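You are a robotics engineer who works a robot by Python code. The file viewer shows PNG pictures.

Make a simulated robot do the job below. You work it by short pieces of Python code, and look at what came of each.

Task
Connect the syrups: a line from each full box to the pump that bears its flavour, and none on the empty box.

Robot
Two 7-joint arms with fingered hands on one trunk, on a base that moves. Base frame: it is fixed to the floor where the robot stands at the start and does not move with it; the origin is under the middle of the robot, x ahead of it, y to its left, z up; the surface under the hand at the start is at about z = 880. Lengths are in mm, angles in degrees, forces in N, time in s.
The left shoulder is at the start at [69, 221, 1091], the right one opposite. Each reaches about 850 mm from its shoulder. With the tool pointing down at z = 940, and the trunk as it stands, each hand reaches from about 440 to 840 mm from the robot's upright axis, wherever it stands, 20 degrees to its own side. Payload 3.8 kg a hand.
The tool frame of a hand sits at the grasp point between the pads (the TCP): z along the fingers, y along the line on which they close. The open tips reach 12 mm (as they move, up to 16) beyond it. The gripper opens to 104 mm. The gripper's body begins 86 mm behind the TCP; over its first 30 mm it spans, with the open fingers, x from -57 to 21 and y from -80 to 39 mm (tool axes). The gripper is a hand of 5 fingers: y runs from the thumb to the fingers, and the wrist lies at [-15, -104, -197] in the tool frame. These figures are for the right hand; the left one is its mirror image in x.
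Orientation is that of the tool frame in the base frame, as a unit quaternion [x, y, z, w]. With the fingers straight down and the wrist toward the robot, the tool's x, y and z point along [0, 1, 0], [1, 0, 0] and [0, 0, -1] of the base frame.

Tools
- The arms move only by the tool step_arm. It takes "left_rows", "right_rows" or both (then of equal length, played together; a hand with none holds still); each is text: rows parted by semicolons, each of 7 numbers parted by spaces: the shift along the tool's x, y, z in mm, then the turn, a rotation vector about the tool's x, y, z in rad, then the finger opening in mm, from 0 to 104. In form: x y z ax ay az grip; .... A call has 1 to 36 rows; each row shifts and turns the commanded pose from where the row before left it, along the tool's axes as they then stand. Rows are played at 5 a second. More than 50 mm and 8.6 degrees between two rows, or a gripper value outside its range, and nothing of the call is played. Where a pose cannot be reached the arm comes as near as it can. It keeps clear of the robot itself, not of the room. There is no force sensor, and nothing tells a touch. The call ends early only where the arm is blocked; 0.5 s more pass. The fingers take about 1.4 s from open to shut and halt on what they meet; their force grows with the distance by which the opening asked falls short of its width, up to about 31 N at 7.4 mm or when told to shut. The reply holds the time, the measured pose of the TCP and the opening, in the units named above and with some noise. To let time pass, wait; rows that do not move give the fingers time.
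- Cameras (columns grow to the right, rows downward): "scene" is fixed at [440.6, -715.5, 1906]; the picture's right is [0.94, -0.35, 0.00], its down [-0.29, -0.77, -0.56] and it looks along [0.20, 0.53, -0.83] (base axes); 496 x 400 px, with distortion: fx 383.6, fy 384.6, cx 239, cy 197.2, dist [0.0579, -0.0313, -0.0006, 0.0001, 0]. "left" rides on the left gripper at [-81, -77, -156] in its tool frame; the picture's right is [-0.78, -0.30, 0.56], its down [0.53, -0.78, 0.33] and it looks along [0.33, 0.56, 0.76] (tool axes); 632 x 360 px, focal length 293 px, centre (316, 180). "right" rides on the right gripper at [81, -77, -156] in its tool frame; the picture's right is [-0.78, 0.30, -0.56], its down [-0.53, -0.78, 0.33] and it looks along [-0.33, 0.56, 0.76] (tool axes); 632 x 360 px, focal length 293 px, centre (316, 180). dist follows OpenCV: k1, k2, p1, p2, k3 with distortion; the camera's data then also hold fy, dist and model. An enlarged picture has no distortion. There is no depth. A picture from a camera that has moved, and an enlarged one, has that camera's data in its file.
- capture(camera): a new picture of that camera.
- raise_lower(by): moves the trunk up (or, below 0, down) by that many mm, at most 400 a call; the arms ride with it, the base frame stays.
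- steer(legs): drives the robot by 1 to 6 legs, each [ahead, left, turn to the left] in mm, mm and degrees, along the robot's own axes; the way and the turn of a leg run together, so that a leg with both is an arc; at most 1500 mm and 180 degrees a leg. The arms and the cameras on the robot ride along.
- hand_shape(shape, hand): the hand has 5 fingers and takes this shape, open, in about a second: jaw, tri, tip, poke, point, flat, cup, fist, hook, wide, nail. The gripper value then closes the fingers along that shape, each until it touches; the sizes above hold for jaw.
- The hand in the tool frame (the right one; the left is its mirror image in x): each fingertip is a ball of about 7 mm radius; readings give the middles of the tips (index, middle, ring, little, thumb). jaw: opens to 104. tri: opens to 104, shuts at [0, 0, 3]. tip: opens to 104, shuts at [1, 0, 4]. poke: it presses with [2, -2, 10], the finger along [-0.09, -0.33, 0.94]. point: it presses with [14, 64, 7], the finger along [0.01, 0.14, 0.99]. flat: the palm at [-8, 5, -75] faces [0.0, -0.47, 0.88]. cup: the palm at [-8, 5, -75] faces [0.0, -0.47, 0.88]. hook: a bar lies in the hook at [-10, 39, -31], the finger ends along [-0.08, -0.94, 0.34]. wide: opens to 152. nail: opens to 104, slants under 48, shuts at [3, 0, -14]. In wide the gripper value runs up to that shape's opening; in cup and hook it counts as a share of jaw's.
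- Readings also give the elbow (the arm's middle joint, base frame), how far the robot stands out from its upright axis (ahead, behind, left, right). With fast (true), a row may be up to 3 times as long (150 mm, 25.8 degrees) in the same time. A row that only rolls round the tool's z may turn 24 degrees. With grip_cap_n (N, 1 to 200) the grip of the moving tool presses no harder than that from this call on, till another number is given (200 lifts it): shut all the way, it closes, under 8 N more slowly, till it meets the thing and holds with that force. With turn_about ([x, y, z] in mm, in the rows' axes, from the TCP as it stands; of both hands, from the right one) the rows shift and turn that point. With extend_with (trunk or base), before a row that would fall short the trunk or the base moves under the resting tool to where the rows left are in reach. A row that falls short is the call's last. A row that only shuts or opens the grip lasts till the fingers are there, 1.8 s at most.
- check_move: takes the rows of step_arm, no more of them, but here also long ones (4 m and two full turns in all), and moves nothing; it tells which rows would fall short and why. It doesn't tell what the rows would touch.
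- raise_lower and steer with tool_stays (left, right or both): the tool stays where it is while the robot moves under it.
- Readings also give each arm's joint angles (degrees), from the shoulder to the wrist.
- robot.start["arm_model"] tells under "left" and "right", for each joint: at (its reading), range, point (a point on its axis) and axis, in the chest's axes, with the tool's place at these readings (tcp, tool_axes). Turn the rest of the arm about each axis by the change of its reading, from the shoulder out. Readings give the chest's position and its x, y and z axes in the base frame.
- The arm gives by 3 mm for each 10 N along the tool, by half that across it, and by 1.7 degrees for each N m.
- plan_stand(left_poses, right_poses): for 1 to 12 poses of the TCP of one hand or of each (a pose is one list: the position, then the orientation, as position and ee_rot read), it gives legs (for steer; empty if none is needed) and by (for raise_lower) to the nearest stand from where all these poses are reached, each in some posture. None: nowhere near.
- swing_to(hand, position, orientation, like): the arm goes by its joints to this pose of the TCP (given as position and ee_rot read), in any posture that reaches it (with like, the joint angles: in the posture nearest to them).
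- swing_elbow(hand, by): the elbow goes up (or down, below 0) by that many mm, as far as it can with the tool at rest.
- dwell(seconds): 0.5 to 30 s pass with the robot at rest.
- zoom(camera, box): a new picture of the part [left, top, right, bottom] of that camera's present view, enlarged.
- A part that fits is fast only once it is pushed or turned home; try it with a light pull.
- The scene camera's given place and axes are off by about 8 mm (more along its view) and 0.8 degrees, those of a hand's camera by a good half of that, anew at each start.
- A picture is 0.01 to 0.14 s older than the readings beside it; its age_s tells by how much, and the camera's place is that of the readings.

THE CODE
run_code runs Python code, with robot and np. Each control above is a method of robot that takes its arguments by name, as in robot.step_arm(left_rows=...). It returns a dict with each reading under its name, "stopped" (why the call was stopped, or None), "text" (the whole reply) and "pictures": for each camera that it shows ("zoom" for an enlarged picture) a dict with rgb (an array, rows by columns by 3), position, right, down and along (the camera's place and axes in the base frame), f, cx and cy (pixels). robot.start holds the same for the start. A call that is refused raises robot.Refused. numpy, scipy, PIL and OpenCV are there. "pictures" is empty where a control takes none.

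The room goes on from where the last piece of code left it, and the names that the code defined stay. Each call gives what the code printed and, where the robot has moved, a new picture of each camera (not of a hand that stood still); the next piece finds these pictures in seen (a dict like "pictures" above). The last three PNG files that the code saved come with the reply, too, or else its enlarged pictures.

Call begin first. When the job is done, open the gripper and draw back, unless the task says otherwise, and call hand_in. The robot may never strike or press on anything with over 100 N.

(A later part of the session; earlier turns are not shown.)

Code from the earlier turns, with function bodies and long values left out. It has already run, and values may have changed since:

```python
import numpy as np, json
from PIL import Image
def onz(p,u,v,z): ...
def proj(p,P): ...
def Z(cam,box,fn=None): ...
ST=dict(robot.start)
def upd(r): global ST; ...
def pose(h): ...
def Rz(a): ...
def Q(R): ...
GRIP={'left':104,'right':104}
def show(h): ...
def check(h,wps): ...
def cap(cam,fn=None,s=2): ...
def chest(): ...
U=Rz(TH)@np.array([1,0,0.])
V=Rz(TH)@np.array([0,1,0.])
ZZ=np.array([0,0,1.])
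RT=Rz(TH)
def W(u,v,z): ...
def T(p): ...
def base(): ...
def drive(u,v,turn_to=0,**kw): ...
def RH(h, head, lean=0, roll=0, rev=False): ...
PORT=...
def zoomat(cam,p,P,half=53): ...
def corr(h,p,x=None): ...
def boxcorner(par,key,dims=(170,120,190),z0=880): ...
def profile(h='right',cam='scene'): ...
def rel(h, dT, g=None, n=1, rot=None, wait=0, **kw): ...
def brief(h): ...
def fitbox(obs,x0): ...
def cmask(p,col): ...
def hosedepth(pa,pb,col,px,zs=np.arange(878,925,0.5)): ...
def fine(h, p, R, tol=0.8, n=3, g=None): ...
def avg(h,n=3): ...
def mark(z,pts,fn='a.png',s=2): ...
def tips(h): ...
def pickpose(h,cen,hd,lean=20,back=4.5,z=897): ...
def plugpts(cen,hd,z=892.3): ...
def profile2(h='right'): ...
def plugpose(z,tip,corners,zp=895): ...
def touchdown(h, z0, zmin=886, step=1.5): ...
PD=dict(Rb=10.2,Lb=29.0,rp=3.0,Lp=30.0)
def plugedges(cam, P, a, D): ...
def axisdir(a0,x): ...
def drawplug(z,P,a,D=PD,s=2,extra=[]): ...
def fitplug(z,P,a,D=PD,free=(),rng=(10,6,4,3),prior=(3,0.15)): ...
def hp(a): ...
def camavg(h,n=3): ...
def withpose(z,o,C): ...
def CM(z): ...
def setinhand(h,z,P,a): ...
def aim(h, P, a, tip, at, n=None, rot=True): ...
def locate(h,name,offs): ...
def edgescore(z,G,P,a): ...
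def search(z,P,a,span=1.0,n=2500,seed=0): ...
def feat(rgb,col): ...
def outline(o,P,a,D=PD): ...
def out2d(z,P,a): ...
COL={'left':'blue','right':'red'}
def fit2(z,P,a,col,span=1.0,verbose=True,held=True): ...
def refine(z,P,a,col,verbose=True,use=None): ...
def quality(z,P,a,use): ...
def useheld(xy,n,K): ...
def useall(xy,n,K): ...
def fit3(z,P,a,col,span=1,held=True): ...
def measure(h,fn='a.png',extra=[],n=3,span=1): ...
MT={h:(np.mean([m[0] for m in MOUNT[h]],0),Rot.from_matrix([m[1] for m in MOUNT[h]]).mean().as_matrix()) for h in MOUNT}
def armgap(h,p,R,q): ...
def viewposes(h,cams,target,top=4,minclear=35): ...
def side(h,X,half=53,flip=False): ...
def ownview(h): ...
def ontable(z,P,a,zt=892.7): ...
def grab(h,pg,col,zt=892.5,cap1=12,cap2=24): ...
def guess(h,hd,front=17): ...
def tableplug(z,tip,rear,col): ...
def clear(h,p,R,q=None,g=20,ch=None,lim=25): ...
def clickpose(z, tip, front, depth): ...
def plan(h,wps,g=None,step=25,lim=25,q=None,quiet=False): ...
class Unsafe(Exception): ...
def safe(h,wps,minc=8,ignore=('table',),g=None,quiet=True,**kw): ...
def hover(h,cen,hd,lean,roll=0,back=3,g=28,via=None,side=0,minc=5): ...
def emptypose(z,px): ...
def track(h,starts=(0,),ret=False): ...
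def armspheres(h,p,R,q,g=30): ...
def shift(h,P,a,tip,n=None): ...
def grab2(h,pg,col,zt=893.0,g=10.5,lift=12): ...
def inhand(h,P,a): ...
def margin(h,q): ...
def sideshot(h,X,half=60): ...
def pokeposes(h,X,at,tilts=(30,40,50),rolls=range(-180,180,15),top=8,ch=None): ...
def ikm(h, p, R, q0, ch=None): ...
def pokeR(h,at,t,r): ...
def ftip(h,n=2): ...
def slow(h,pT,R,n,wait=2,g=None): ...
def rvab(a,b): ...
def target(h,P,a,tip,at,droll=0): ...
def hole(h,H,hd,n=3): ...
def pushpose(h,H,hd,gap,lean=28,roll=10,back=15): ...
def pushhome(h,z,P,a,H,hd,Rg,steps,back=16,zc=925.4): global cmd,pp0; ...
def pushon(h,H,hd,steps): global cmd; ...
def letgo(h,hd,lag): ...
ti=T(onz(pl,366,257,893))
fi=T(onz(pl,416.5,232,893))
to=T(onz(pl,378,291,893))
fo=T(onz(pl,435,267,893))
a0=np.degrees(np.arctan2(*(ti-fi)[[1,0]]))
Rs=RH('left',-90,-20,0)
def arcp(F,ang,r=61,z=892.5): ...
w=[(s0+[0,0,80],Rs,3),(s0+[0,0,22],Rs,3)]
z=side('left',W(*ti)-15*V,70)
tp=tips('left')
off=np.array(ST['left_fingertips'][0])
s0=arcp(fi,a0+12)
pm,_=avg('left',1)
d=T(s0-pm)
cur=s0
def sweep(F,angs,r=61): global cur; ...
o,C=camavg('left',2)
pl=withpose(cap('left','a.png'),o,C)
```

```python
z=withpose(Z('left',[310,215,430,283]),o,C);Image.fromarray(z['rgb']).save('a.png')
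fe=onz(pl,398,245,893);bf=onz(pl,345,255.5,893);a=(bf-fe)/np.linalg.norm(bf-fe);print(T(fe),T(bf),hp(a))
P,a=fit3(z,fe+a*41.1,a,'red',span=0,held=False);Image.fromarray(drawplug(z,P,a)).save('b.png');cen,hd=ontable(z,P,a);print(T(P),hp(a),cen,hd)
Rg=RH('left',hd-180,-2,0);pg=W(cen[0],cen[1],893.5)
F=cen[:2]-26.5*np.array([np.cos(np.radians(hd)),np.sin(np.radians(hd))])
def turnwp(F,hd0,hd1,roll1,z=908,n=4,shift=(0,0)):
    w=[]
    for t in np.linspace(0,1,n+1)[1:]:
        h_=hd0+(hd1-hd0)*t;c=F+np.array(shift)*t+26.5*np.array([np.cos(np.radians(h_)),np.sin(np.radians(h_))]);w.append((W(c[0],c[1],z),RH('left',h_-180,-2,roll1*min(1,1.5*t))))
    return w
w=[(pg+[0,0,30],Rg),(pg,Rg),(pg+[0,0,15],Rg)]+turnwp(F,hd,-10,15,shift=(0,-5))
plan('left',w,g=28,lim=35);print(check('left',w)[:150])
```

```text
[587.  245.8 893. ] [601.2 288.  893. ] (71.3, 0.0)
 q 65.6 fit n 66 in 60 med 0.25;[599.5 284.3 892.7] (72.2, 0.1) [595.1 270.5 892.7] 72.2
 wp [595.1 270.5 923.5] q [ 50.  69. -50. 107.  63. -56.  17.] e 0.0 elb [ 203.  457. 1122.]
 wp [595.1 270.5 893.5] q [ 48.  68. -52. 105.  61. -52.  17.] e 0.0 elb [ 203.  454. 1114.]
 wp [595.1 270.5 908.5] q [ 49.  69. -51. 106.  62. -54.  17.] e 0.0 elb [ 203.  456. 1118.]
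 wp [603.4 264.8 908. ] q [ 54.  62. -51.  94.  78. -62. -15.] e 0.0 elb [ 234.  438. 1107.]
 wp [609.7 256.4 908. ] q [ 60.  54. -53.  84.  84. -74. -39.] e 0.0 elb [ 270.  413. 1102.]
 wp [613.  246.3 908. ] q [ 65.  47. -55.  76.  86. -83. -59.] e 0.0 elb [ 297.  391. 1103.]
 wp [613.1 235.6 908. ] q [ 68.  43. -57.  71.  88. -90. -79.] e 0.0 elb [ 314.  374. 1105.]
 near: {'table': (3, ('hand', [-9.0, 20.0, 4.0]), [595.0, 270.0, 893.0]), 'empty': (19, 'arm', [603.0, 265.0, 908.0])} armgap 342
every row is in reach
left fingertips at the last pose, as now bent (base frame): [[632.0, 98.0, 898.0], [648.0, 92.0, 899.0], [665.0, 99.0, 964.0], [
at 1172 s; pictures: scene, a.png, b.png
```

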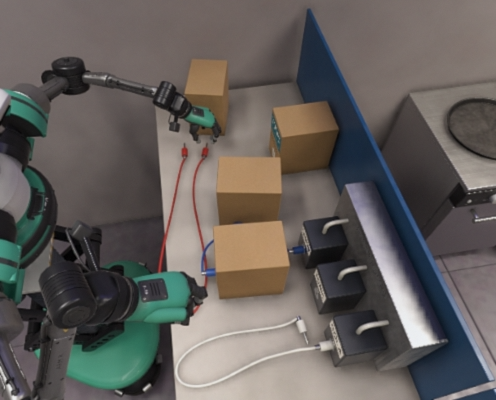

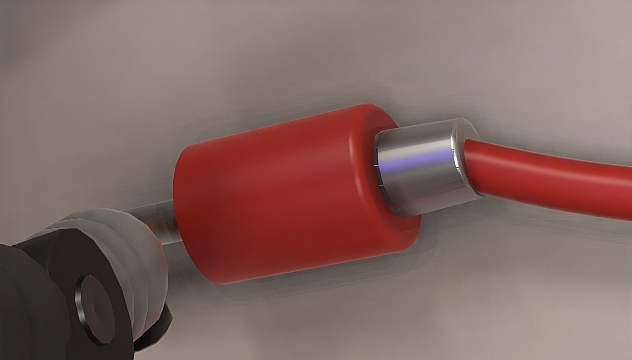

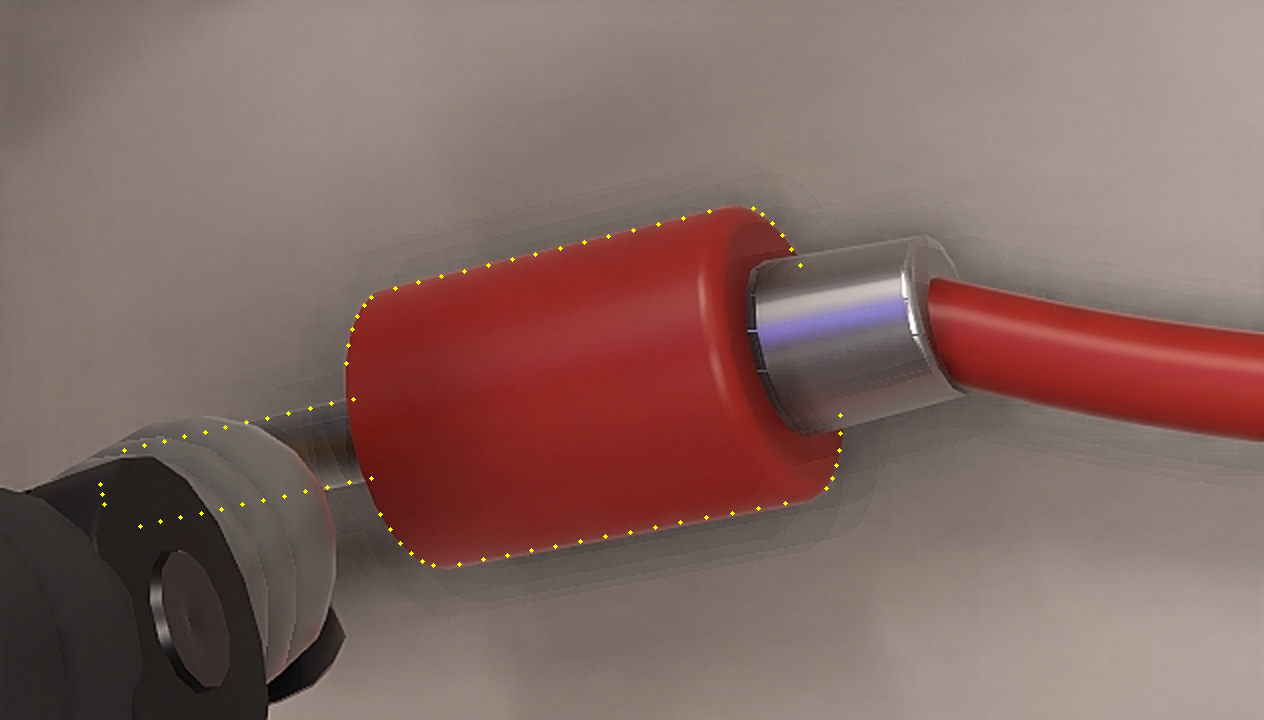

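```python
wt=turnwp(F,hd,-10,20,shift=(45,12),z=910)
plan('left',[(pg+[0,0,15],Rg)]+wt,g=16,lim=35)
safe('left',[(pg+[0,0,30],Rg,28)],g=28);fine('left',pg+[0,0,30],Rg,n=2)
grab2('left',pg,'red',zt=893.0,g=10.5,lift=15)
safe('left',wt,g=16,step=10,astep=4);rel('left',[0,0,0],wait=2);print(ST['left_width'],ST['left_fingertips'])
Z('left',[260,170,470,290],'a.png');Z('scene',[165,110,285,200],'b.png');
```

```text
wp [595.1 270.5 908.5] q [ 49.  69. -51. 106.  62. -54.  17.] e 0.0 elb [ 203.  456. 1118.]
 wp [614.7 269.  910. ] q [ 57.  59. -52.  90.  77. -65. -17.] e 0.0 elb [ 247.  430. 1105.]
 wp [632.2 264.9 910. ] q [ 65.  48. -55.  75.  81. -78. -41.] e 0.0 elb [ 295.  394. 1105.]
 wp [646.8 259.1 910. ] q [ 71.  40. -58.  64.  81. -86. -63.] e 0.0 elb [ 328.  361. 1113.]
 wp [658.1 252.6 910. ] q [ 74.  34. -60.  54.  83. -91. -86.] e 0.0 elb [ 347.  336. 1120.]
 near: {'table': (15, ('hand', [-9.0, 14.0, 4.0]), [647.0, 259.0, 910.0]), 'empty': (18, ('hand', [15.0, -80.0, -166.0]), [615.0, 269.0, 910.0])} armgap 342
 near: {} armgap 342
low [595.7 271.6 900. ]
touch [596.1 269.9 894. ]
w 14.5
w 15.5 [[-9.3, 13.5, 5.1], [8.3, 15.0, 2.4], [25.2, -3.8, -65.1], [37.1, -5.6, -70.0], [-1.6, -16.1, 1.7]]
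 near: {'table': (15, ('hand', [-9.0, 14.0, 4.0]), [647.0, 259.0, 910.0]), 'empty': (18, ('hand', [15.0, -80.0, -166.0]), [615.0, 269.0, 910.0])} armgap 342
15.6 [[-8.3, 14.4, 4.0], [9.8, 14.1, 3.4], [25.2, -3.8, -65.1], [37.1, -5.6, -70.0], [0.4, -14.9, 2.1]]
at 1194 s; pictures: scene, left, a.png, b.png
```

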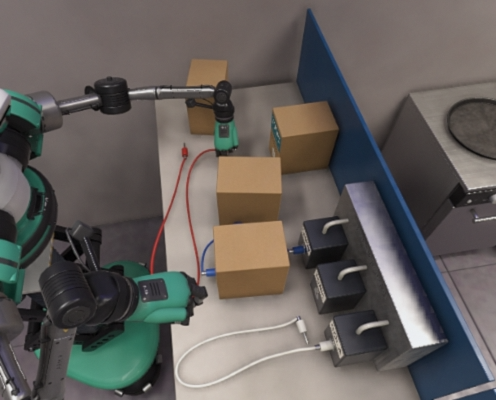

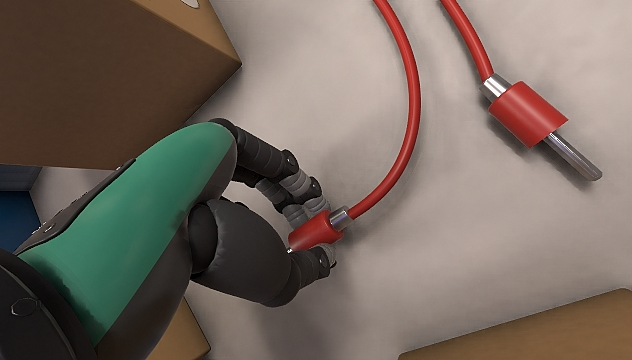

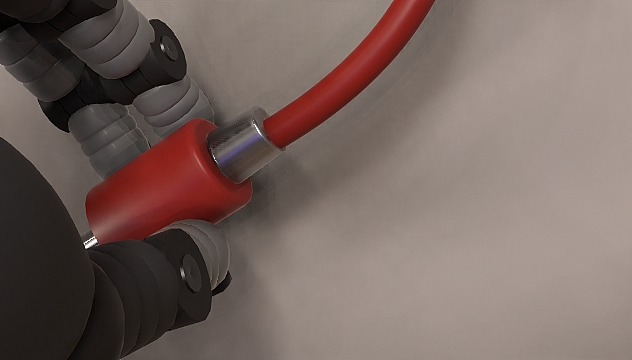

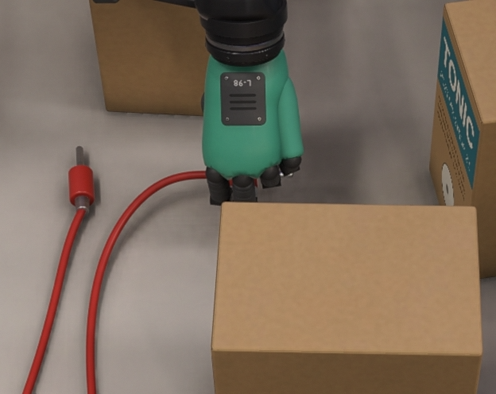

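```python
c0,C0=chest();b0=base()[0];print(T(c0),b0)
for (cu,cv,hd_) in[(620,255,65),(595,270,75),(528,280,85)]:
  pg_,Rg_=pickpose('left',(cu,cv),hd_,lean=8,back=3,z=893.5)
  for vb in(-200,-260,-320,-380):
    for dz in(-60,0):
        ch=(c0+W(128-b0[0],vb-b0[1],dz),C0);q,e=ikm('left',pg_,Rg_,[70,40,-70,60,40,-100,140],ch)
        print(cu,cv,hd_,vb,dz,round(e),q.round(),margin('left',q),{k:v[0] for k,v in clear('left',pg_,Rg_,q,g=28,ch=ch,lim=30).items() if k!='table'})
```

```text
[  65.6  -30.1 1200.2] [ 67.2 -31.2]
620 255 65 -200 -60 0 [ 111.   45. -128.   66.   98. -106.  171.] (1, 7) {}
620 255 65 -200 0 0 [ 103.   43. -126.   62.   96. -101.  171.] (0, 7) {}
620 255 65 -260 -60 0 [ 108.   47. -126.   57.   93. -106.  161.] (9, 6) {}
620 255 65 -260 0 0 [ 100.   45. -124.   53.   92. -100.  162.] (9, 7) {}
620 255 65 -320 -60 0 [ 104.   47. -124.   44.   89. -104.  150.] (11, 6) {}
620 255 65 -320 0 0 [  96.   44. -123.   39.   90.  -98.  150.] (16, 6) {}
620 255 65 -380 -60 2 [  91.   38.  -98.   12.   66. -102.  130.] (10, 4) {'cola': 5}
620 255 65 -380 0 7 [ 81.  36. -70.  11.  44. -98. 131.] (9, 4) {'cola': 11}
595 270 75 -200 -60 8 [ 119.   41. -147.   63.  115. -102.  172.] (0, 7) {'empty': 18}
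595 270 75 -200 0 14 [  84.   49.  -91.   57.   78. -115.  172.] (0, 7) {'empty': 18}
595 270 75 -260 -60 0 [ 109.   50. -127.   57.   97. -108.  168.] (4, 7) {'empty': 18}
595 270 75 -260 0 0 [ 100.   48. -125.   53.   96. -102.  168.] (4, 7) {'empty': 18}
595 270 75 -320 -60 0 [ 104.   48. -125.   42.   93. -106.  155.] (8, 6) {'empty': 18}
595 270 75 -320 0 0 [  95.   45. -123.   35.   94. -101.  155.] (14, 6) {'empty': 18}
595 270 75 -380 -60 6 [  89.   40.  -85.   11.   56. -106.  135.] (9, 6) {'cola': 27, 'empty': 18}
595 270 75 -380 0 11 [  81.   39.  -75.   11.   50. -100.  138.] (9, 4) {'empty': 18}
528 280 85 -200 -60 41 [ 122.   51. -147.   68.  116. -106.  172.] (0, 3) {'empty': 4}
528 280 85 -200 0 39 [ 113.   48. -147.   64.  118.  -99.  172.] (0, 7) {'empty': 4}
528 280 85 -260 -60 17 [ 123.   56. -147.   66.  109. -105.  172.] (0, 7) {'empty': 4}
528 280 85 -260 0 20 [  80.   62.  -87.   62.   79. -115.  172.] (0, 6) {'empty': 4}
528 280 85 -320 -60 0 [ 111.   63. -126.   60.   93. -110.  169.] (3, 7) {'empty': 4}
528 280 85 -320 0 0 [ 102.   60. -125.   56.   94. -103.  169.] (2, 7) {'empty': 4}
528 280 85 -380 -60 0 [ 104.   57. -124.   39.   91. -107.  154.] (7, 6) {'empty': 4}
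528 280 85 -380 0 0 [  94.   54. -123.   33.   95. -101.  153.] (14, 6) {'empty': 4}
at 1194 s; pictures: none, as the robot has not moved
```

```python
w=[(W(650,245,908),RH('left',15-180,-2,14)),(W(640,243,905),RH('left',40-180,-2,6)),(W(632,243,903),RH('left',60-180,-2,0))]
safe('left',w,g=16,step=10,astep=4)
pm,_=avg('left',1);rel('left',[0,0,894.5-pm[2]],n=3,wait=1)
rel('left',[0,0,0],g=19,wait=2);rel('left',[0,0,0],g=24,wait=2);rel('left',[0,0,0],g=32,wait=2)
rel('left',[0,-5,60],n=6,wait=2)
pl=corr('left',cap('left','a.png'))
```

```text
near: {'table': (13, ('hand', [-9.0, 14.0, 4.0]), [640.0, 243.0, 905.0]), 'empty': (17, 'arm', [640.0, 243.0, 905.0])} armgap 342
at 1208 s; pictures: scene, left, a.png
```

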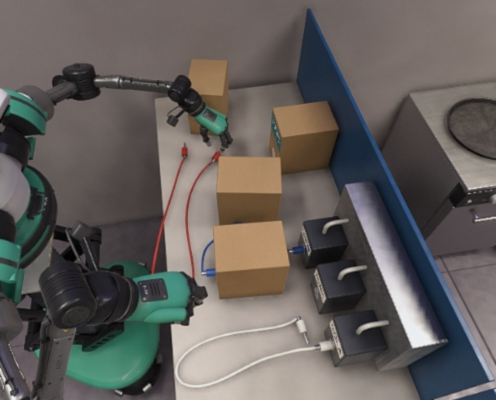

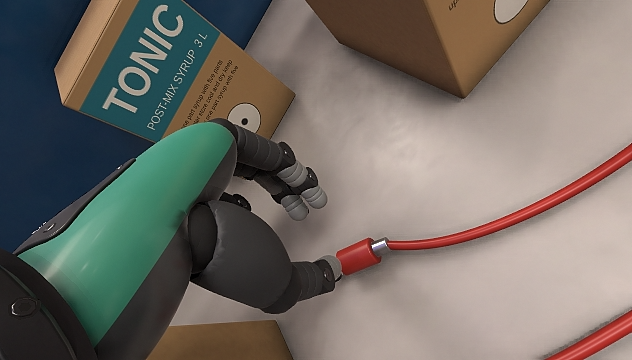

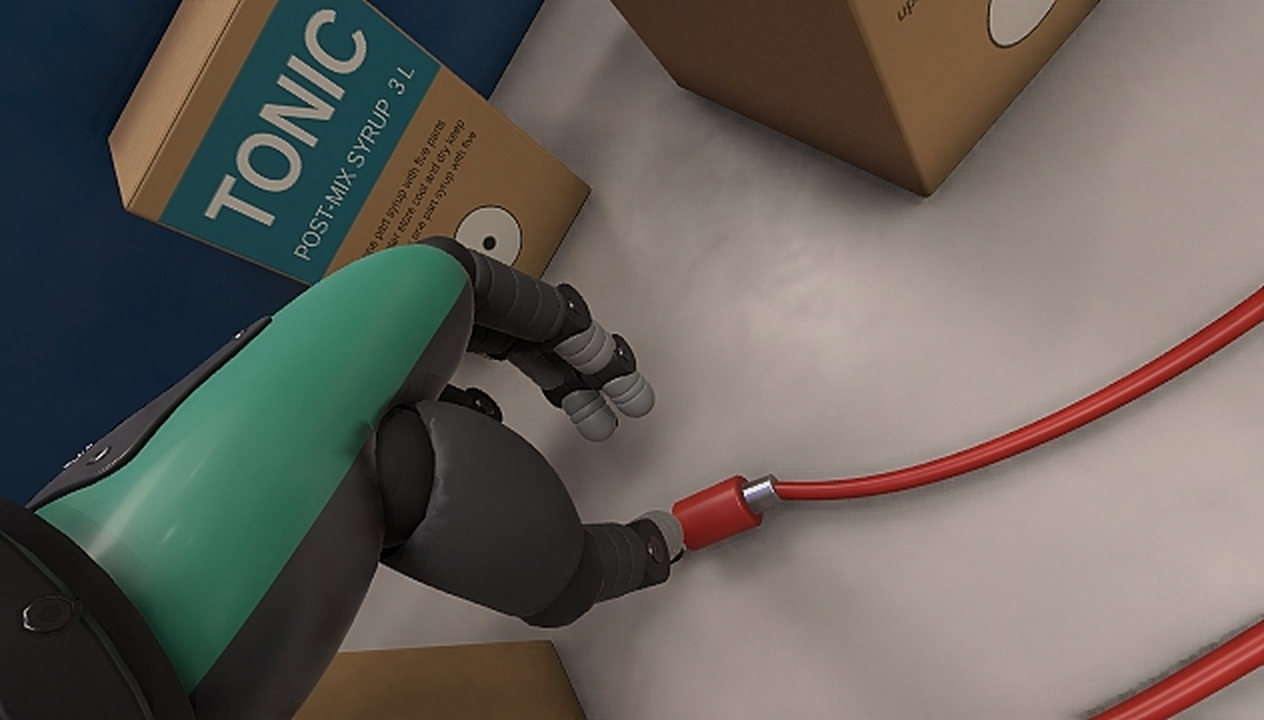

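```python
fe=onz(pl,387.5,244.5,893);bf=onz(pl,337,264,893);a=(bf-fe)/np.linalg.norm(bf-fe);cen=T(fe+a*26.5);hd=hp(a)[0];print(cen,hd)
safe('left',[(W(620,220,1120),None),(W(560,260,1170),RH('left',-60,5,0))],g=32)
drive(128,-305)
pg,Rg=pickpose('left',cen,hd,lean=8,back=3,z=893.5)
w=[(W(620,120,1170),RH('left',-10,8,0),30),(pg+[0,0,200]-40*V,RH('left',hd-25,8,0),30),(pg+[0,0,130],Rg,30),(pg+[0,0,45],Rg,30)]
plan('left',w+[(pg,Rg)],g=30,lim=35);print(check('left',w+[(pg,Rg)])[:300])
```

```text
[630.9 244.8 893. ] 52.4
 near: {} armgap 342
base (array([ 127.7, -291.5]), 0.3000000000000007) None [544.0, 360.0, 542.0, 557.0]
 wp [ 620.  120. 1170.] q [ 114.   66.  -87.  102.   62. -115.  104.] e 0.0 elb [ 297.  187. 1250.]
 wp [ 629.1  202.5 1093.5] q [ 117.   60. -106.   81.   67. -115.  131.] e 0.0 elb [ 322.  171. 1256.]
 wp [ 629.1  242.5 1023.5] q [ 107.   53. -107.   61.   73. -114.  146.] e 0.0 elb [ 357.  149. 1231.]
 wp [629.1 242.5 938.5] q [  98.   52. -108.   59.   74. -105.  150.] e 0.0 elb [ 364.  144. 1200.]
 wp [629.1 242.5 893.5] q [  92.   50. -109.   56.   75. -100.  151.] e 0.0 elb [ 371.  137. 1182.]
 near: {'table': (2, ('hand', [9.0, 21.0, 4.0]), [629.0, 242.0, 893.0]), 'cola': (13, 'arm', [629.0, 242.0, 893.0])} armgap 342
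every row is in reach
left fingertips at the last pose, as now bent (base frame): [[654.0, 141.0, 892.0], [641.0, 129.0, 889.0], [643.0, 91.0, 946.0], [635.0, 82.0, 951.0], [679.0, 100.0, 892.0]]
at 1214 s; pictures: scene, right, left
```

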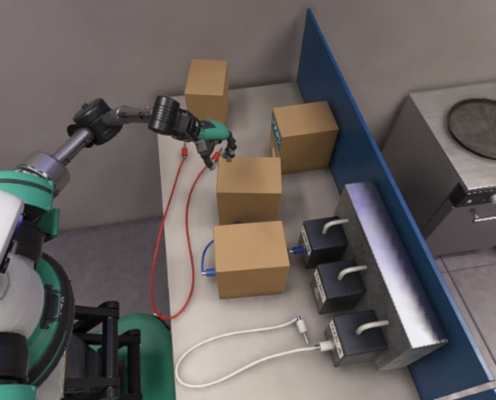

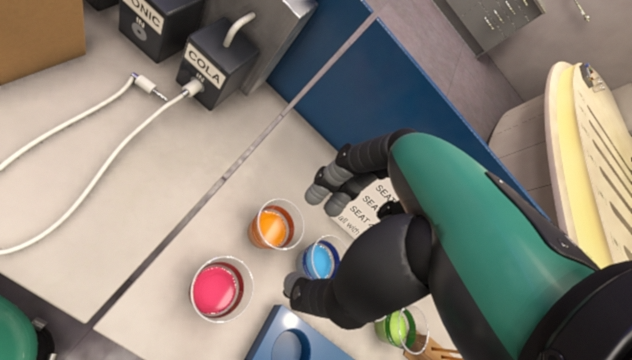

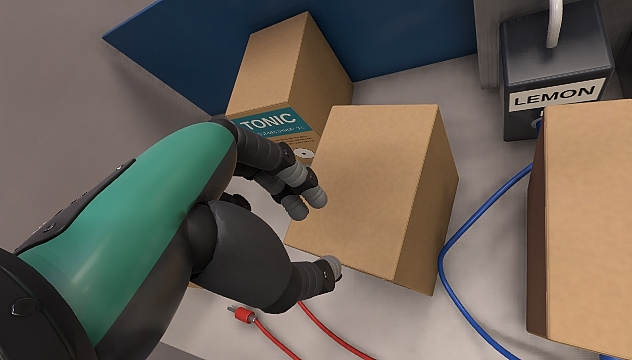

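```python
safe('left',w,g=30,step=25,astep=6);show('left')
o,C=camavg('left',2);pl=withpose(cap('left'),o,C);a=RT@Rz(hd)@np.array([1.,0,0])
z=withpose(zoomat('left',pl,W(*cen)+a*12,60),o,C)
P,a=fit3(z,W(*cen)+a*14.5,a,'red',span=0,held=False);Image.fromarray(drawplug(z,P,a)).save('b.png');cen,hd=ontable(z,P,a);print(T(P),hp(a),cen,hd)
```

```text
near: {} armgap 342
left p [661.6 117.1 939.3] x [-0.74, -0.66, -0.14] y [-0.66, 0.75, -0.0] z [0.11, 0.09, -0.99] w 28.1 elb [380.9, 75.9, 1199.3] q [95.7, 52.6, -105.3, 59.6, 72.5, -105.7, 149.7] t 1219.9
 q 70.3 fit n 82 in 64 med 0.31;[642.  255.8 895.4] (54.5, 0.2) [632.4 244.1 892.7] 54.5
at 1221 s; pictures: scene, left, b.png
```

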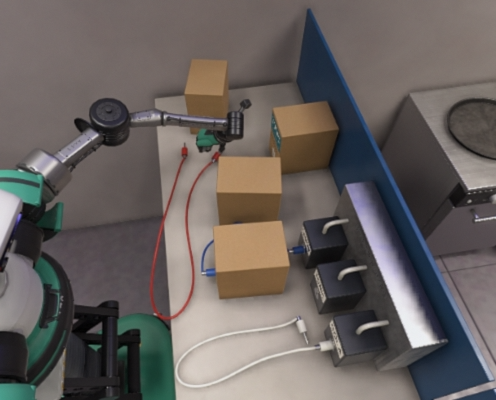

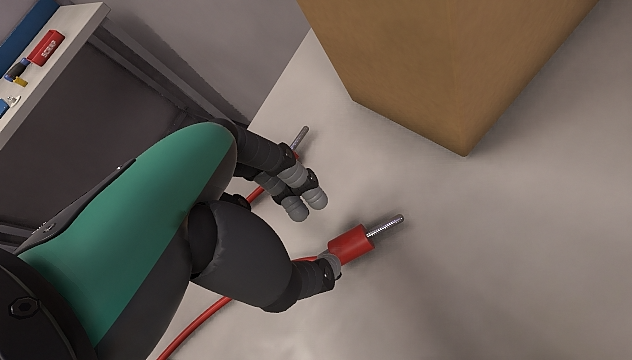

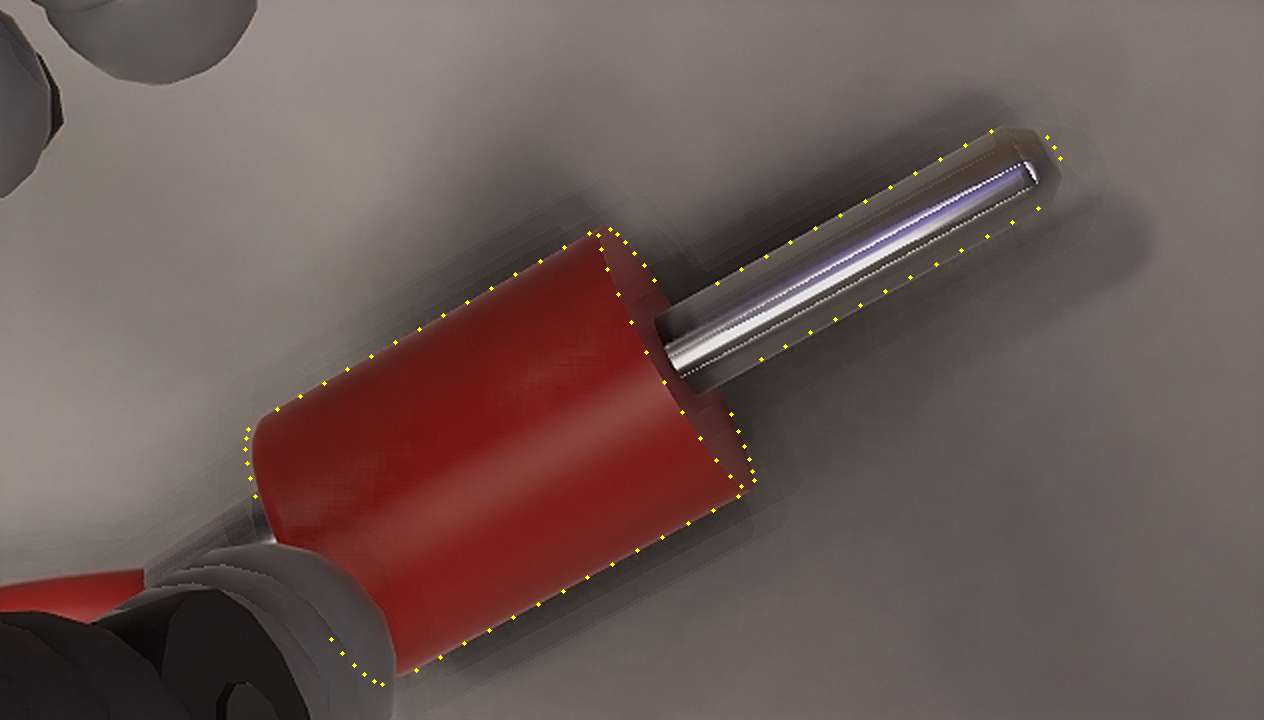

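```python
pg,Rg=pickpose('left',cen,hd,lean=9,back=3,z=893.5)
rel('left',[0,0,0],g=28);pm,Rm=fine('left',pg+[0,0,30],Rg,n=2);print(T(pm),T(pg))
grab2('left',pg,'red',zt=893.0,g=10.0,lift=15)
guess('left',hd,17.5);P,a,z=track('left')
safe('left',[(W(650,235,928),RH('left',30,9,8))],g=16,step=10,astep=4)
x_,y_,h_=ST['robot x, y, heading'];d=Rz(h_).T@(W(128,-110,0)-np.array([x_,y_,0]))
r=upd(robot.steer(legs=[[float(d[0]),float(d[1]),0]],tool_stays='left'));print(base(),r['stopped']);show('left')
P,a,z=measure('left',n=1);inhand('left',P,a)
```

```text
[630.6 243.  922.7] [630.6 241.7 893.5]
low [632.4 242.3 901.7]
touch [629.2 241.8 893. ]
w 14.7
w 15.8 [[-9.7, 16.5, 4.0], [9.0, 16.3, 3.5], [24.8, -4.3, -65.7], [36.7, -7.1, -71.4], [0.4, -13.2, 3.0]]
 t 1236.3 q 49 tip [655.4 279.8 902.6] (60.5, -9.4) w 15.8
 near: {'cola': (21, 'arm', [640.0, 238.0, 918.0])} armgap 342
(array([ 130. , -115.1]), 0.3000000000000007) None
left p [683.6 104.9 926.9] x [-0.93, -0.34, -0.16] y [-0.32, 0.94, -0.14] z [0.2, -0.08, -0.98] w 16.0 elb [427.6, 234.7, 1200.0] q [97.0, 49.5, -103.9, 86.9, 73.6, -101.7, 160.4] t 1242.3
 q 53.2 fit n 56 in 44 med 0.38; front [668.7 243.5 923.5] tip [690.1 261.  913.5] head,pitch (39.2, -20.0) w 16.0
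 in tool: front [-19.8   1.6   6.6] axis [-0.9  0.2  0.5] tips [[-9.9, 15.5, 4.0], [7.8, 14.7, 2.4], [-0.5, -15.3, 3.7]]
at 1244 s; pictures: scene, right, left, a.png
```

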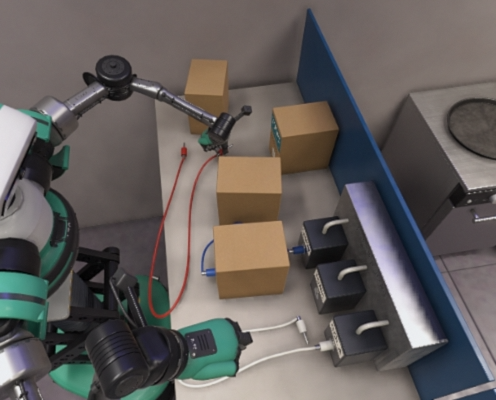

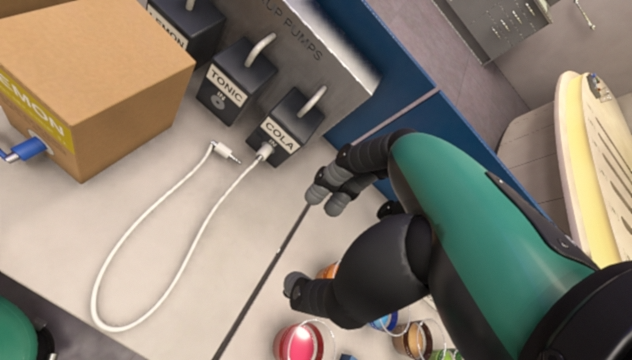

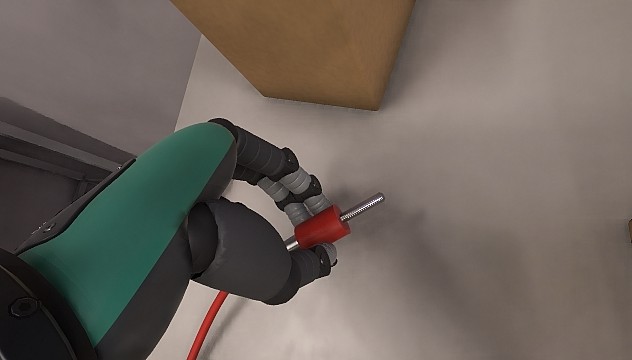

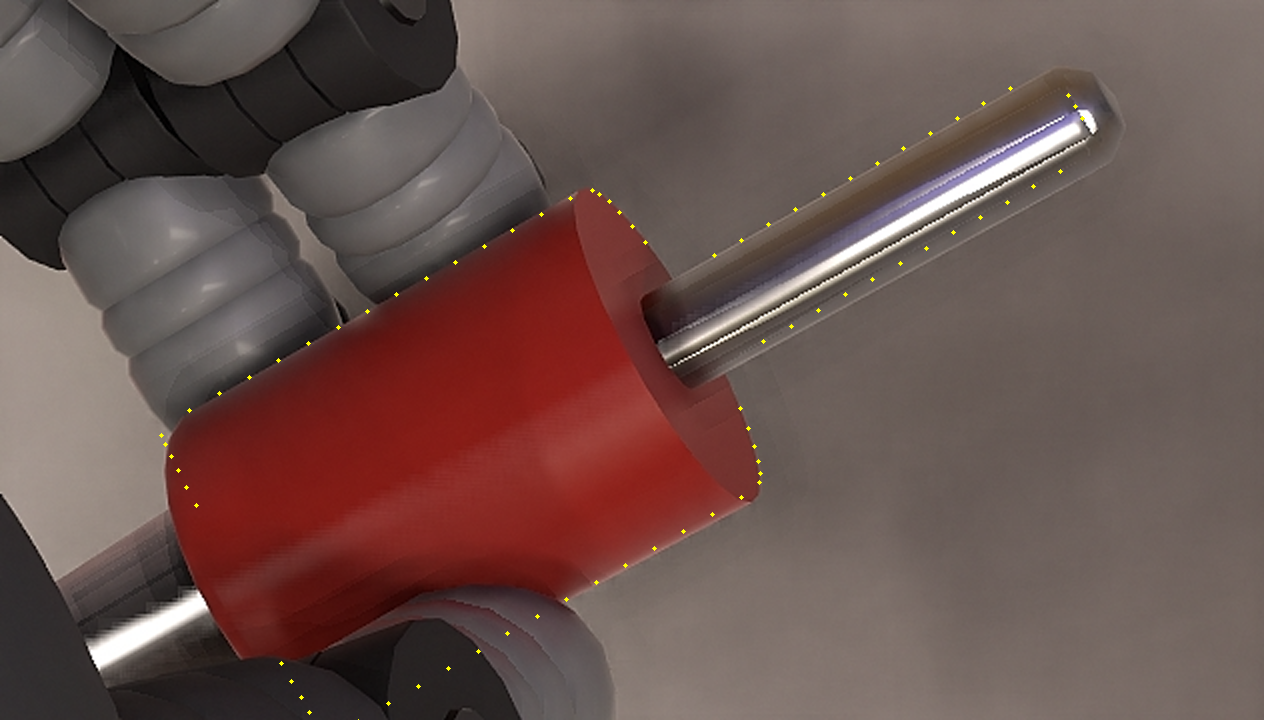

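```python
def measure2(h,fn='a.png',n=2,zin=None):
    s=1 if h=='right' else -1
    o,C=camavg(h,n);p,R=pose(h);full=withpose(dict(f=292.8,cx=316.,cy=180.),o,C)
    Rt=C@MT[h][1].T;pt=o-Rt@MT[h][0]
    c=proj(full,pt+Rt@np.array([s*19,-0.5,4]));z=withpose(Z(h,[c[0]-62,c[1]-35,c[0]+62,c[1]+35]),o,C);cs=[]
    for fr in(17,20.5):
        for pit in(-10,-2,6,14):
            a=Rt@np.array([s*np.cos(np.radians(pit)),0,np.sin(np.radians(pit))]);P=pt+Rt@np.array([0,-0.5,2.5])+a*fr
            cs.append(refine(z,*refine(z,P,a,COL[h],False,useheld),COL[h],False,useheld))
    P,a=max(cs,key=lambda c_:quality(z,*c_,useheld));P,a=fit3(z,P,a,COL[h],0);setinhand(h,z,P,a)
    if fn: Image.fromarray(drawplug(z,P,a)).save(fn)
    print(' front',T(P),'tip',T(P+a*PD['Lp']),'head,pitch',hp(a),'w',ST[h+'_width'],'| tool',(Rt.T@(P-pt)).round(1),'yaw,lean',np.degrees(np.arcsin((Rt.T@a)[1:])).round(1));return P,a,z
P,a,z=measure2('left',n=1)
```

```text
q 64.6 fit n 70 in 50 med 0.36; front [669.7 242.7 926.6] tip [695.  257.7 927.8] head,pitch (30.6, 2.4) w 16.0 | tool [-20.5   1.   -0.9] yaw,lean [0.5 6.7]
at 1244 s; pictures: scene, a.png
```

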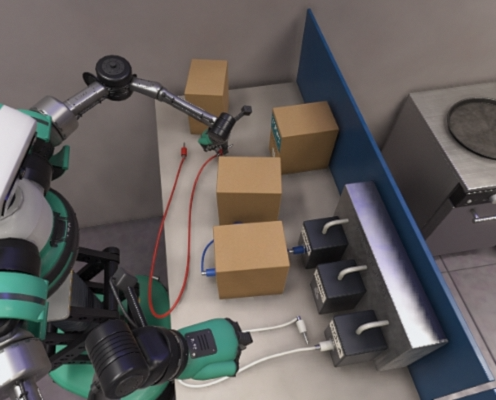

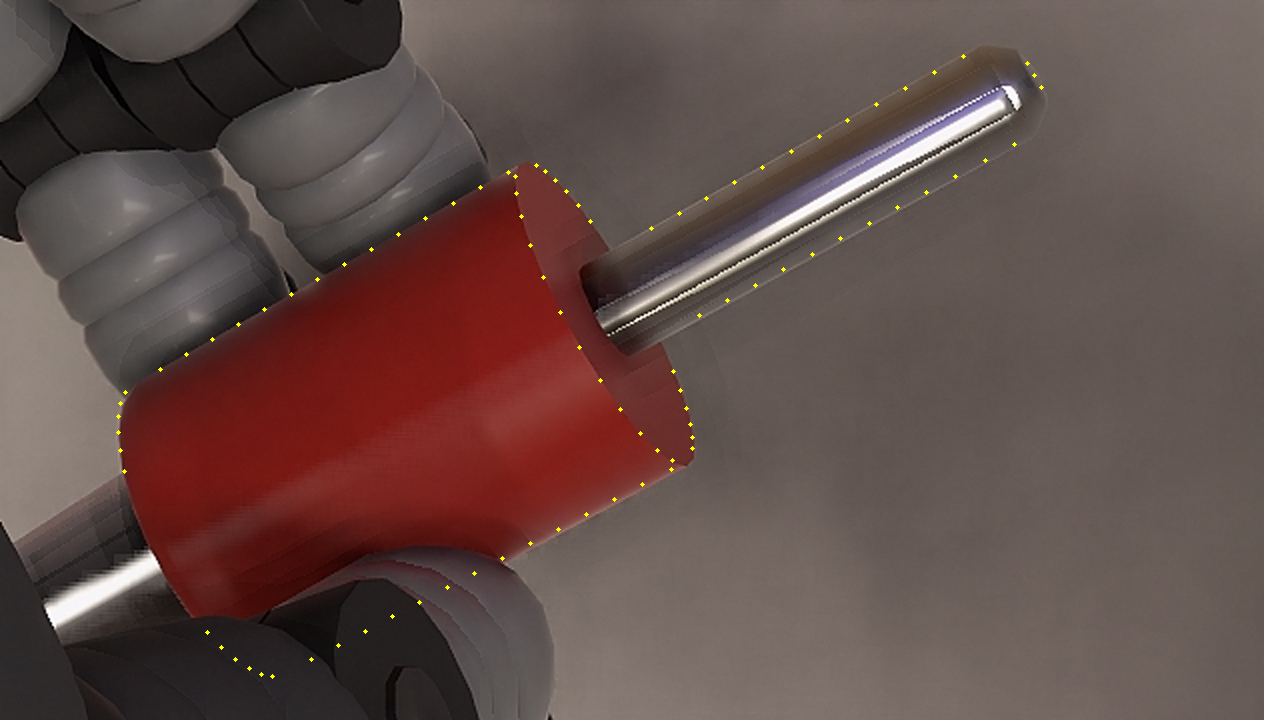

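```python
H=W(821.5,197.3,925.5);at=U.copy();aT=T(at)
pt,Rt=target('left',P,a,H-at*72,at,droll=9)
pe=pt+at*92;print(T(pt),hp(Rt[:,1]))
w=[(W(680,215,930),RH('left',12,7,15)),(pt,Rt)]
plan('left',w+[(pe,Rt)],g=15,lim=30);print(check('left',w+[(pe+at*15,Rt)])[:200])
```

```text
[699.  197.8 926.7] (89.6, -16.5)
 wp [680. 215. 930.] q [  97.   51. -103.   86.   73.  -92.  141.] e 0.0 elb [ 370.  316. 1203.]
 wp [699.  197.8 926.7] q [  97.   49. -102.   84.   72.  -87.  129.] e 0.0 elb [ 376.  309. 1202.]
 wp [791.  197.8 926.7] q [  94.   28. -100.   46.   75.  -82.  113.] e 0.0 elb [ 433.  222. 1189.]
 near: {'tonic': (13, ('hand', [-9.0, 14.0, 4.0]), [791.0, 198.0, 927.0])} armgap 342
every row is in reach
left fingertips at the last pose, as now bent (base frame): [[841.0, 54.0, 919.0], [824.0, 57.0, 918.0], [800.0, 63.0, 987.0], [787.0, 64.0, 991.0], [827.0, 27.0, 928.0]]
at 1244 s; pictures: scene
```

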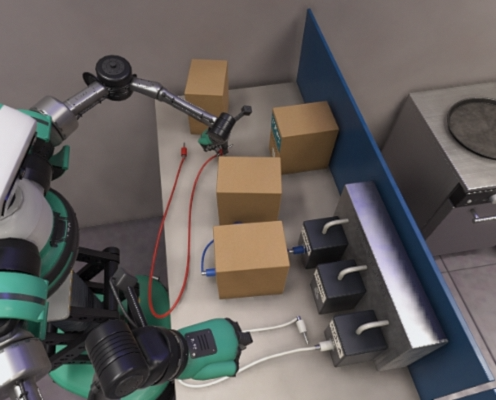

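```python
safe('left',w,g=15,step=8,astep=3)
P,a,z=measure2('left',n=2)
zh,uv=hole('left',H,0,n=2)
```

```text
near: {} armgap 342
 q 67.7 fit n 70 in 58 med 0.38; front [718.  197.8 923.1] tip [747.4 197.8 922.3] head,pitch (0.2, -1.7) w 16.5 | tool [-19.6   1.4  -0.4] yaw,lean [1.2 8.2]
cam [ 760.6  167.8 1100.8] score 0.84 on face [821.5 196.5 923.1] on z [820.7 196.1 925.5]
at 1250 s; pictures: scene, left, a.png, b.png
```

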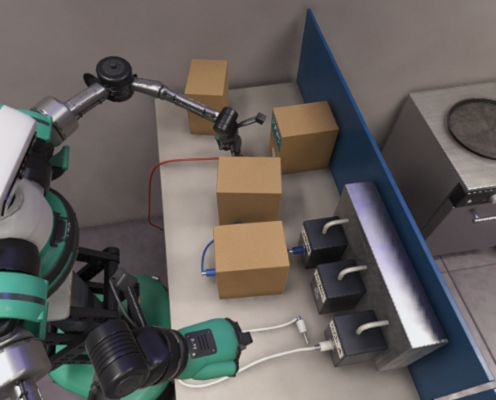

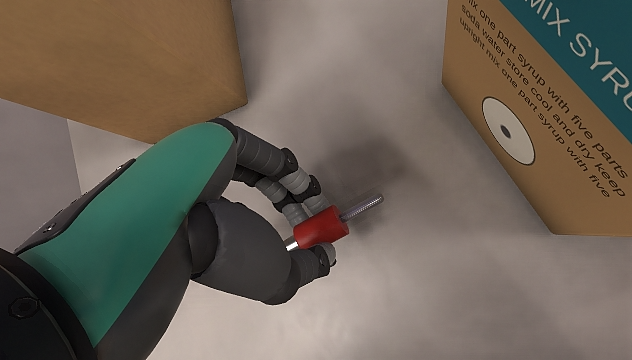

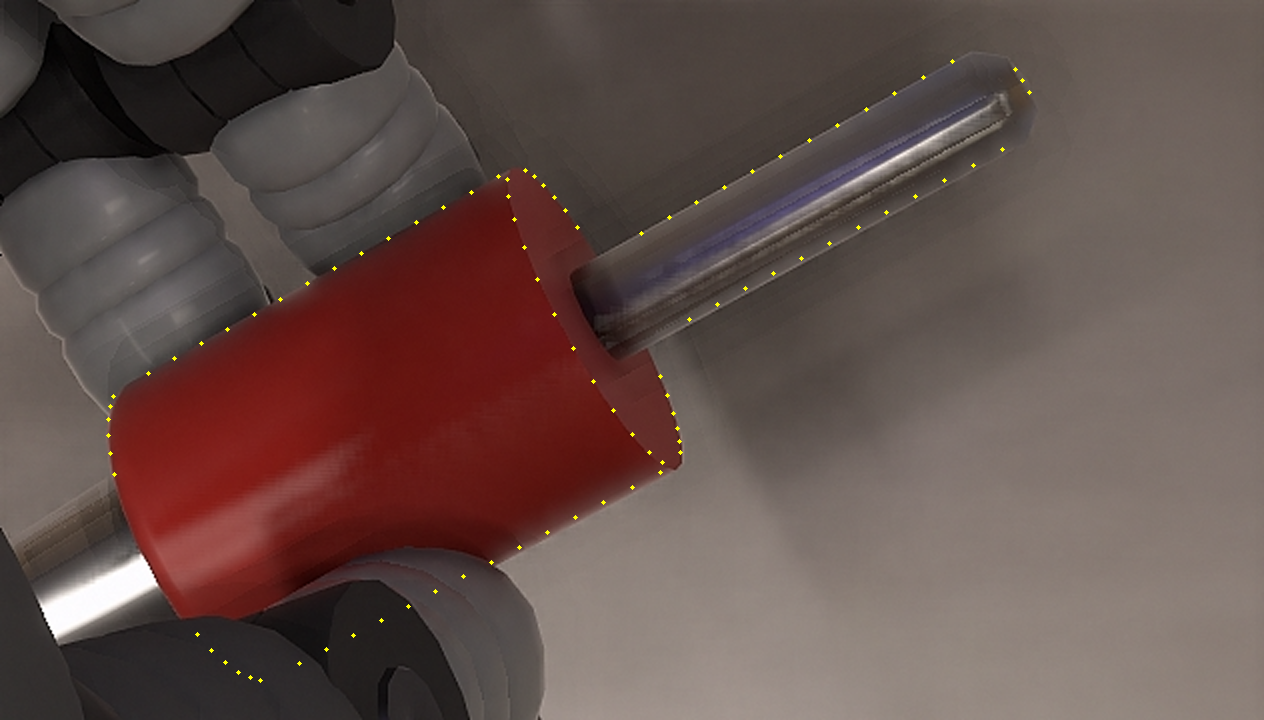

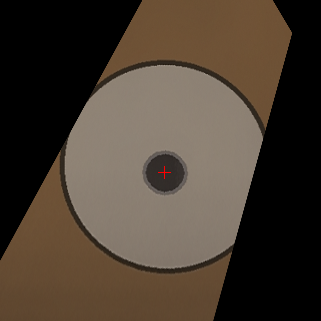

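```python
H=W(820.7,196.2,925.5);PORT['tonic']=[H,0]
aim('left',P,a,H-at*24,at)
P,a,z=measure2('left',n=3)
o,C=z['position'],CM(z);pl=withpose(cap('left','b.png'),o,C);print('cam',T(o))
```

```text
move [49.2 -1.5  1.8] rot [ 0.  -1.7 -0.2]
 q 65.1 fit n 70 in 53 med 0.35; front [766.2 196.4 927.3] tip [795.7 196.4 927.7] head,pitch (-0.1, 0.8) w 16.2 | tool [-20.2   0.6  -1.9] yaw,lean [0.5 7.4]
cam [ 803.8  166.5 1104.1]
at 1254 s; pictures: scene, left, a.png, b.png
```

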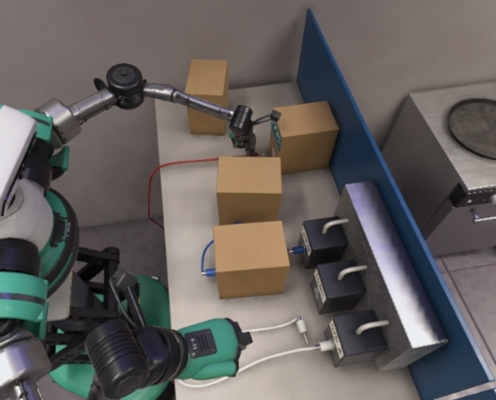

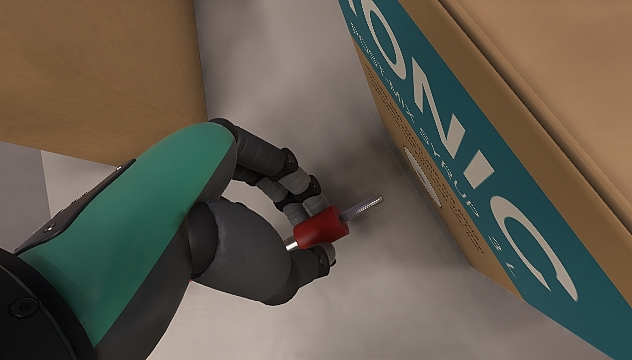

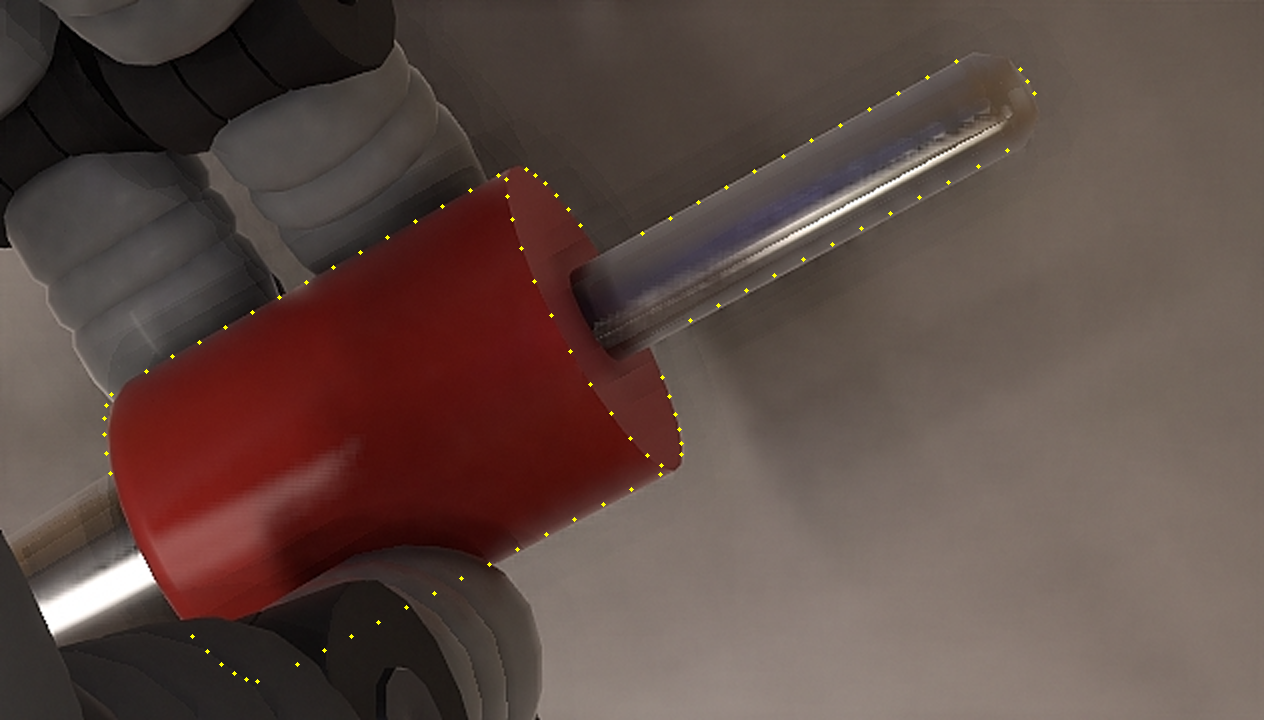

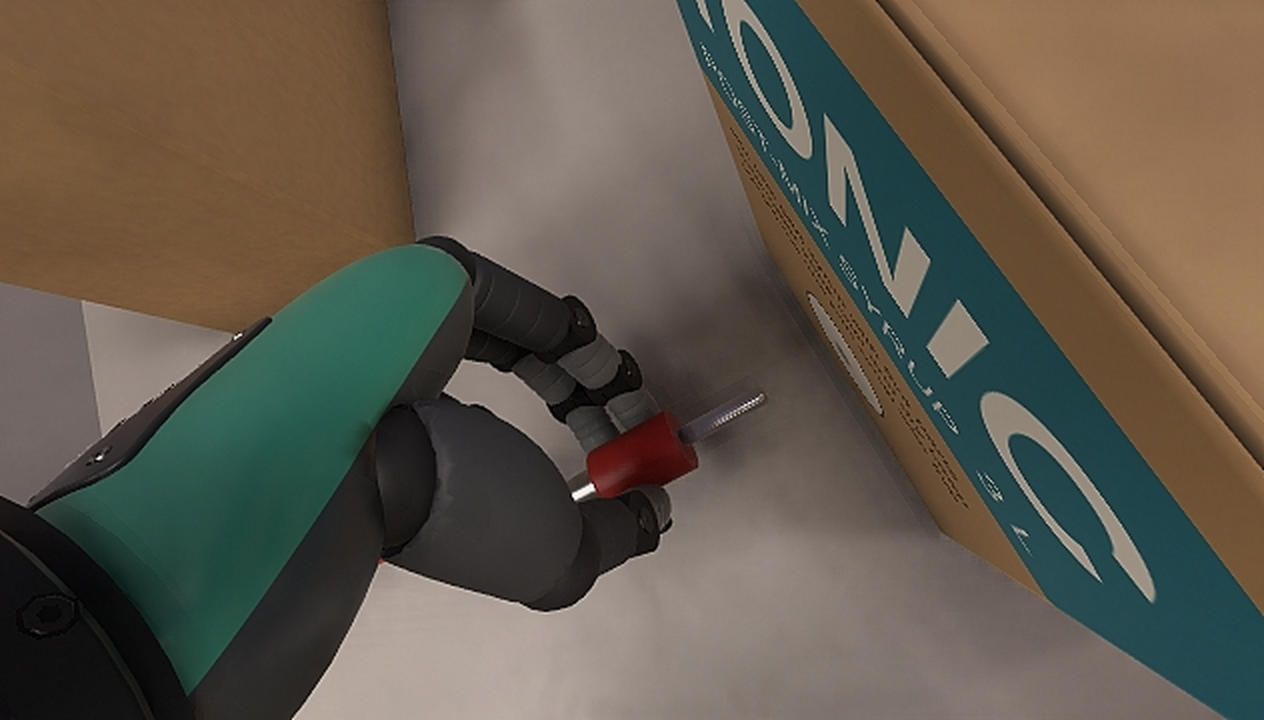

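```python
c1=T(onz(pl,382,122,883));c2=T(onz(pl,471,267,883));print(c1,c2,np.degrees(np.arctan2(*(c1-c2)[[1,0]]))-90)
rel('left',[18,-0.1,-1.3],n=5,wait=2)
Z('scene',[250,135,286,164],'a.png');
```

```text
[820.8 255.4 883. ] [820.3 135.7 883. ] -0.2258057268326894
at 1255 s; pictures: scene, left, a.png
```

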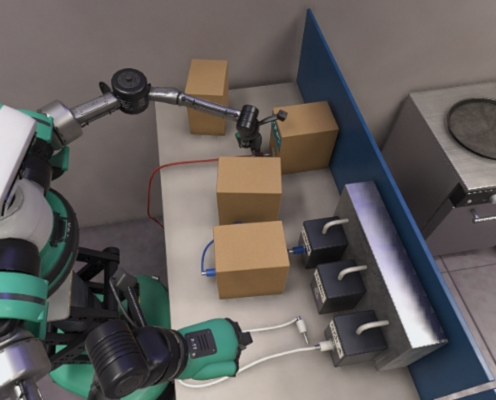

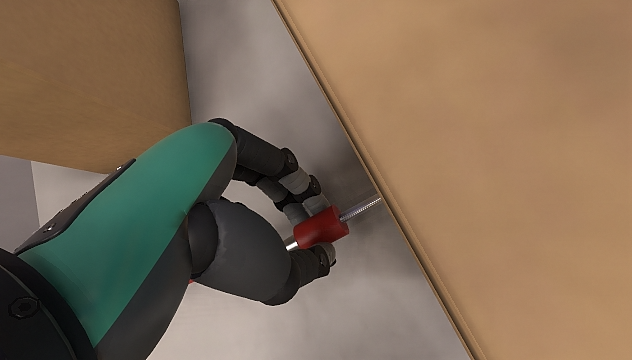

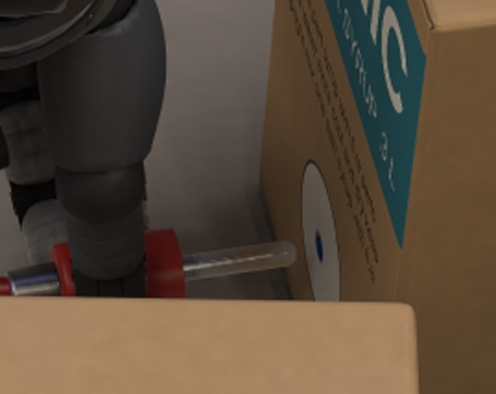

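```python
rel('left',[0,0.4,1.2],wait=1);pp0,_=avg('left',2);cmd=0;ims=[]
for d in (5,5,5,5):
    rel('left',aT*d,n=2,wait=2);cmd+=d;ims.append(Z('scene',[250,135,286,164])['rgb']);pm,_=avg('left',1);dd=pm-pp0
    print(cmd,'tcp',round(dd@at,1),round(dd@np.cross(ZZ,at),1),round(dd[2],1),ST['left_width'],ST['left_fingertips'][0],ST['left_fingertips'][4])
    if cmd-dd@at>3 or ST['left_fingertips'][4][0]>2.5: break
Image.fromarray(np.hstack(ims)).save('a.png')
```

```text
5 tcp 6.4 -0.8 0.3 16.3 [-7.8, 15.4, 3.2] [0.1, -13.5, 2.6]
10 tcp 10.2 -1.2 -0.9 16.3 [-7.8, 15.4, 3.2] [0.5, -15.3, 2.4]
15 tcp 16.0 -2.1 0.3 16.4 [-7.8, 15.4, 3.2] [0.2, -13.8, 2.6]
20 tcp 20.0 -2.7 -0.9 15.3 [-7.3, 15.7, 3.8] [0.5, -14.4, 1.4]
at 1264 s; pictures: scene, left, a.png
```

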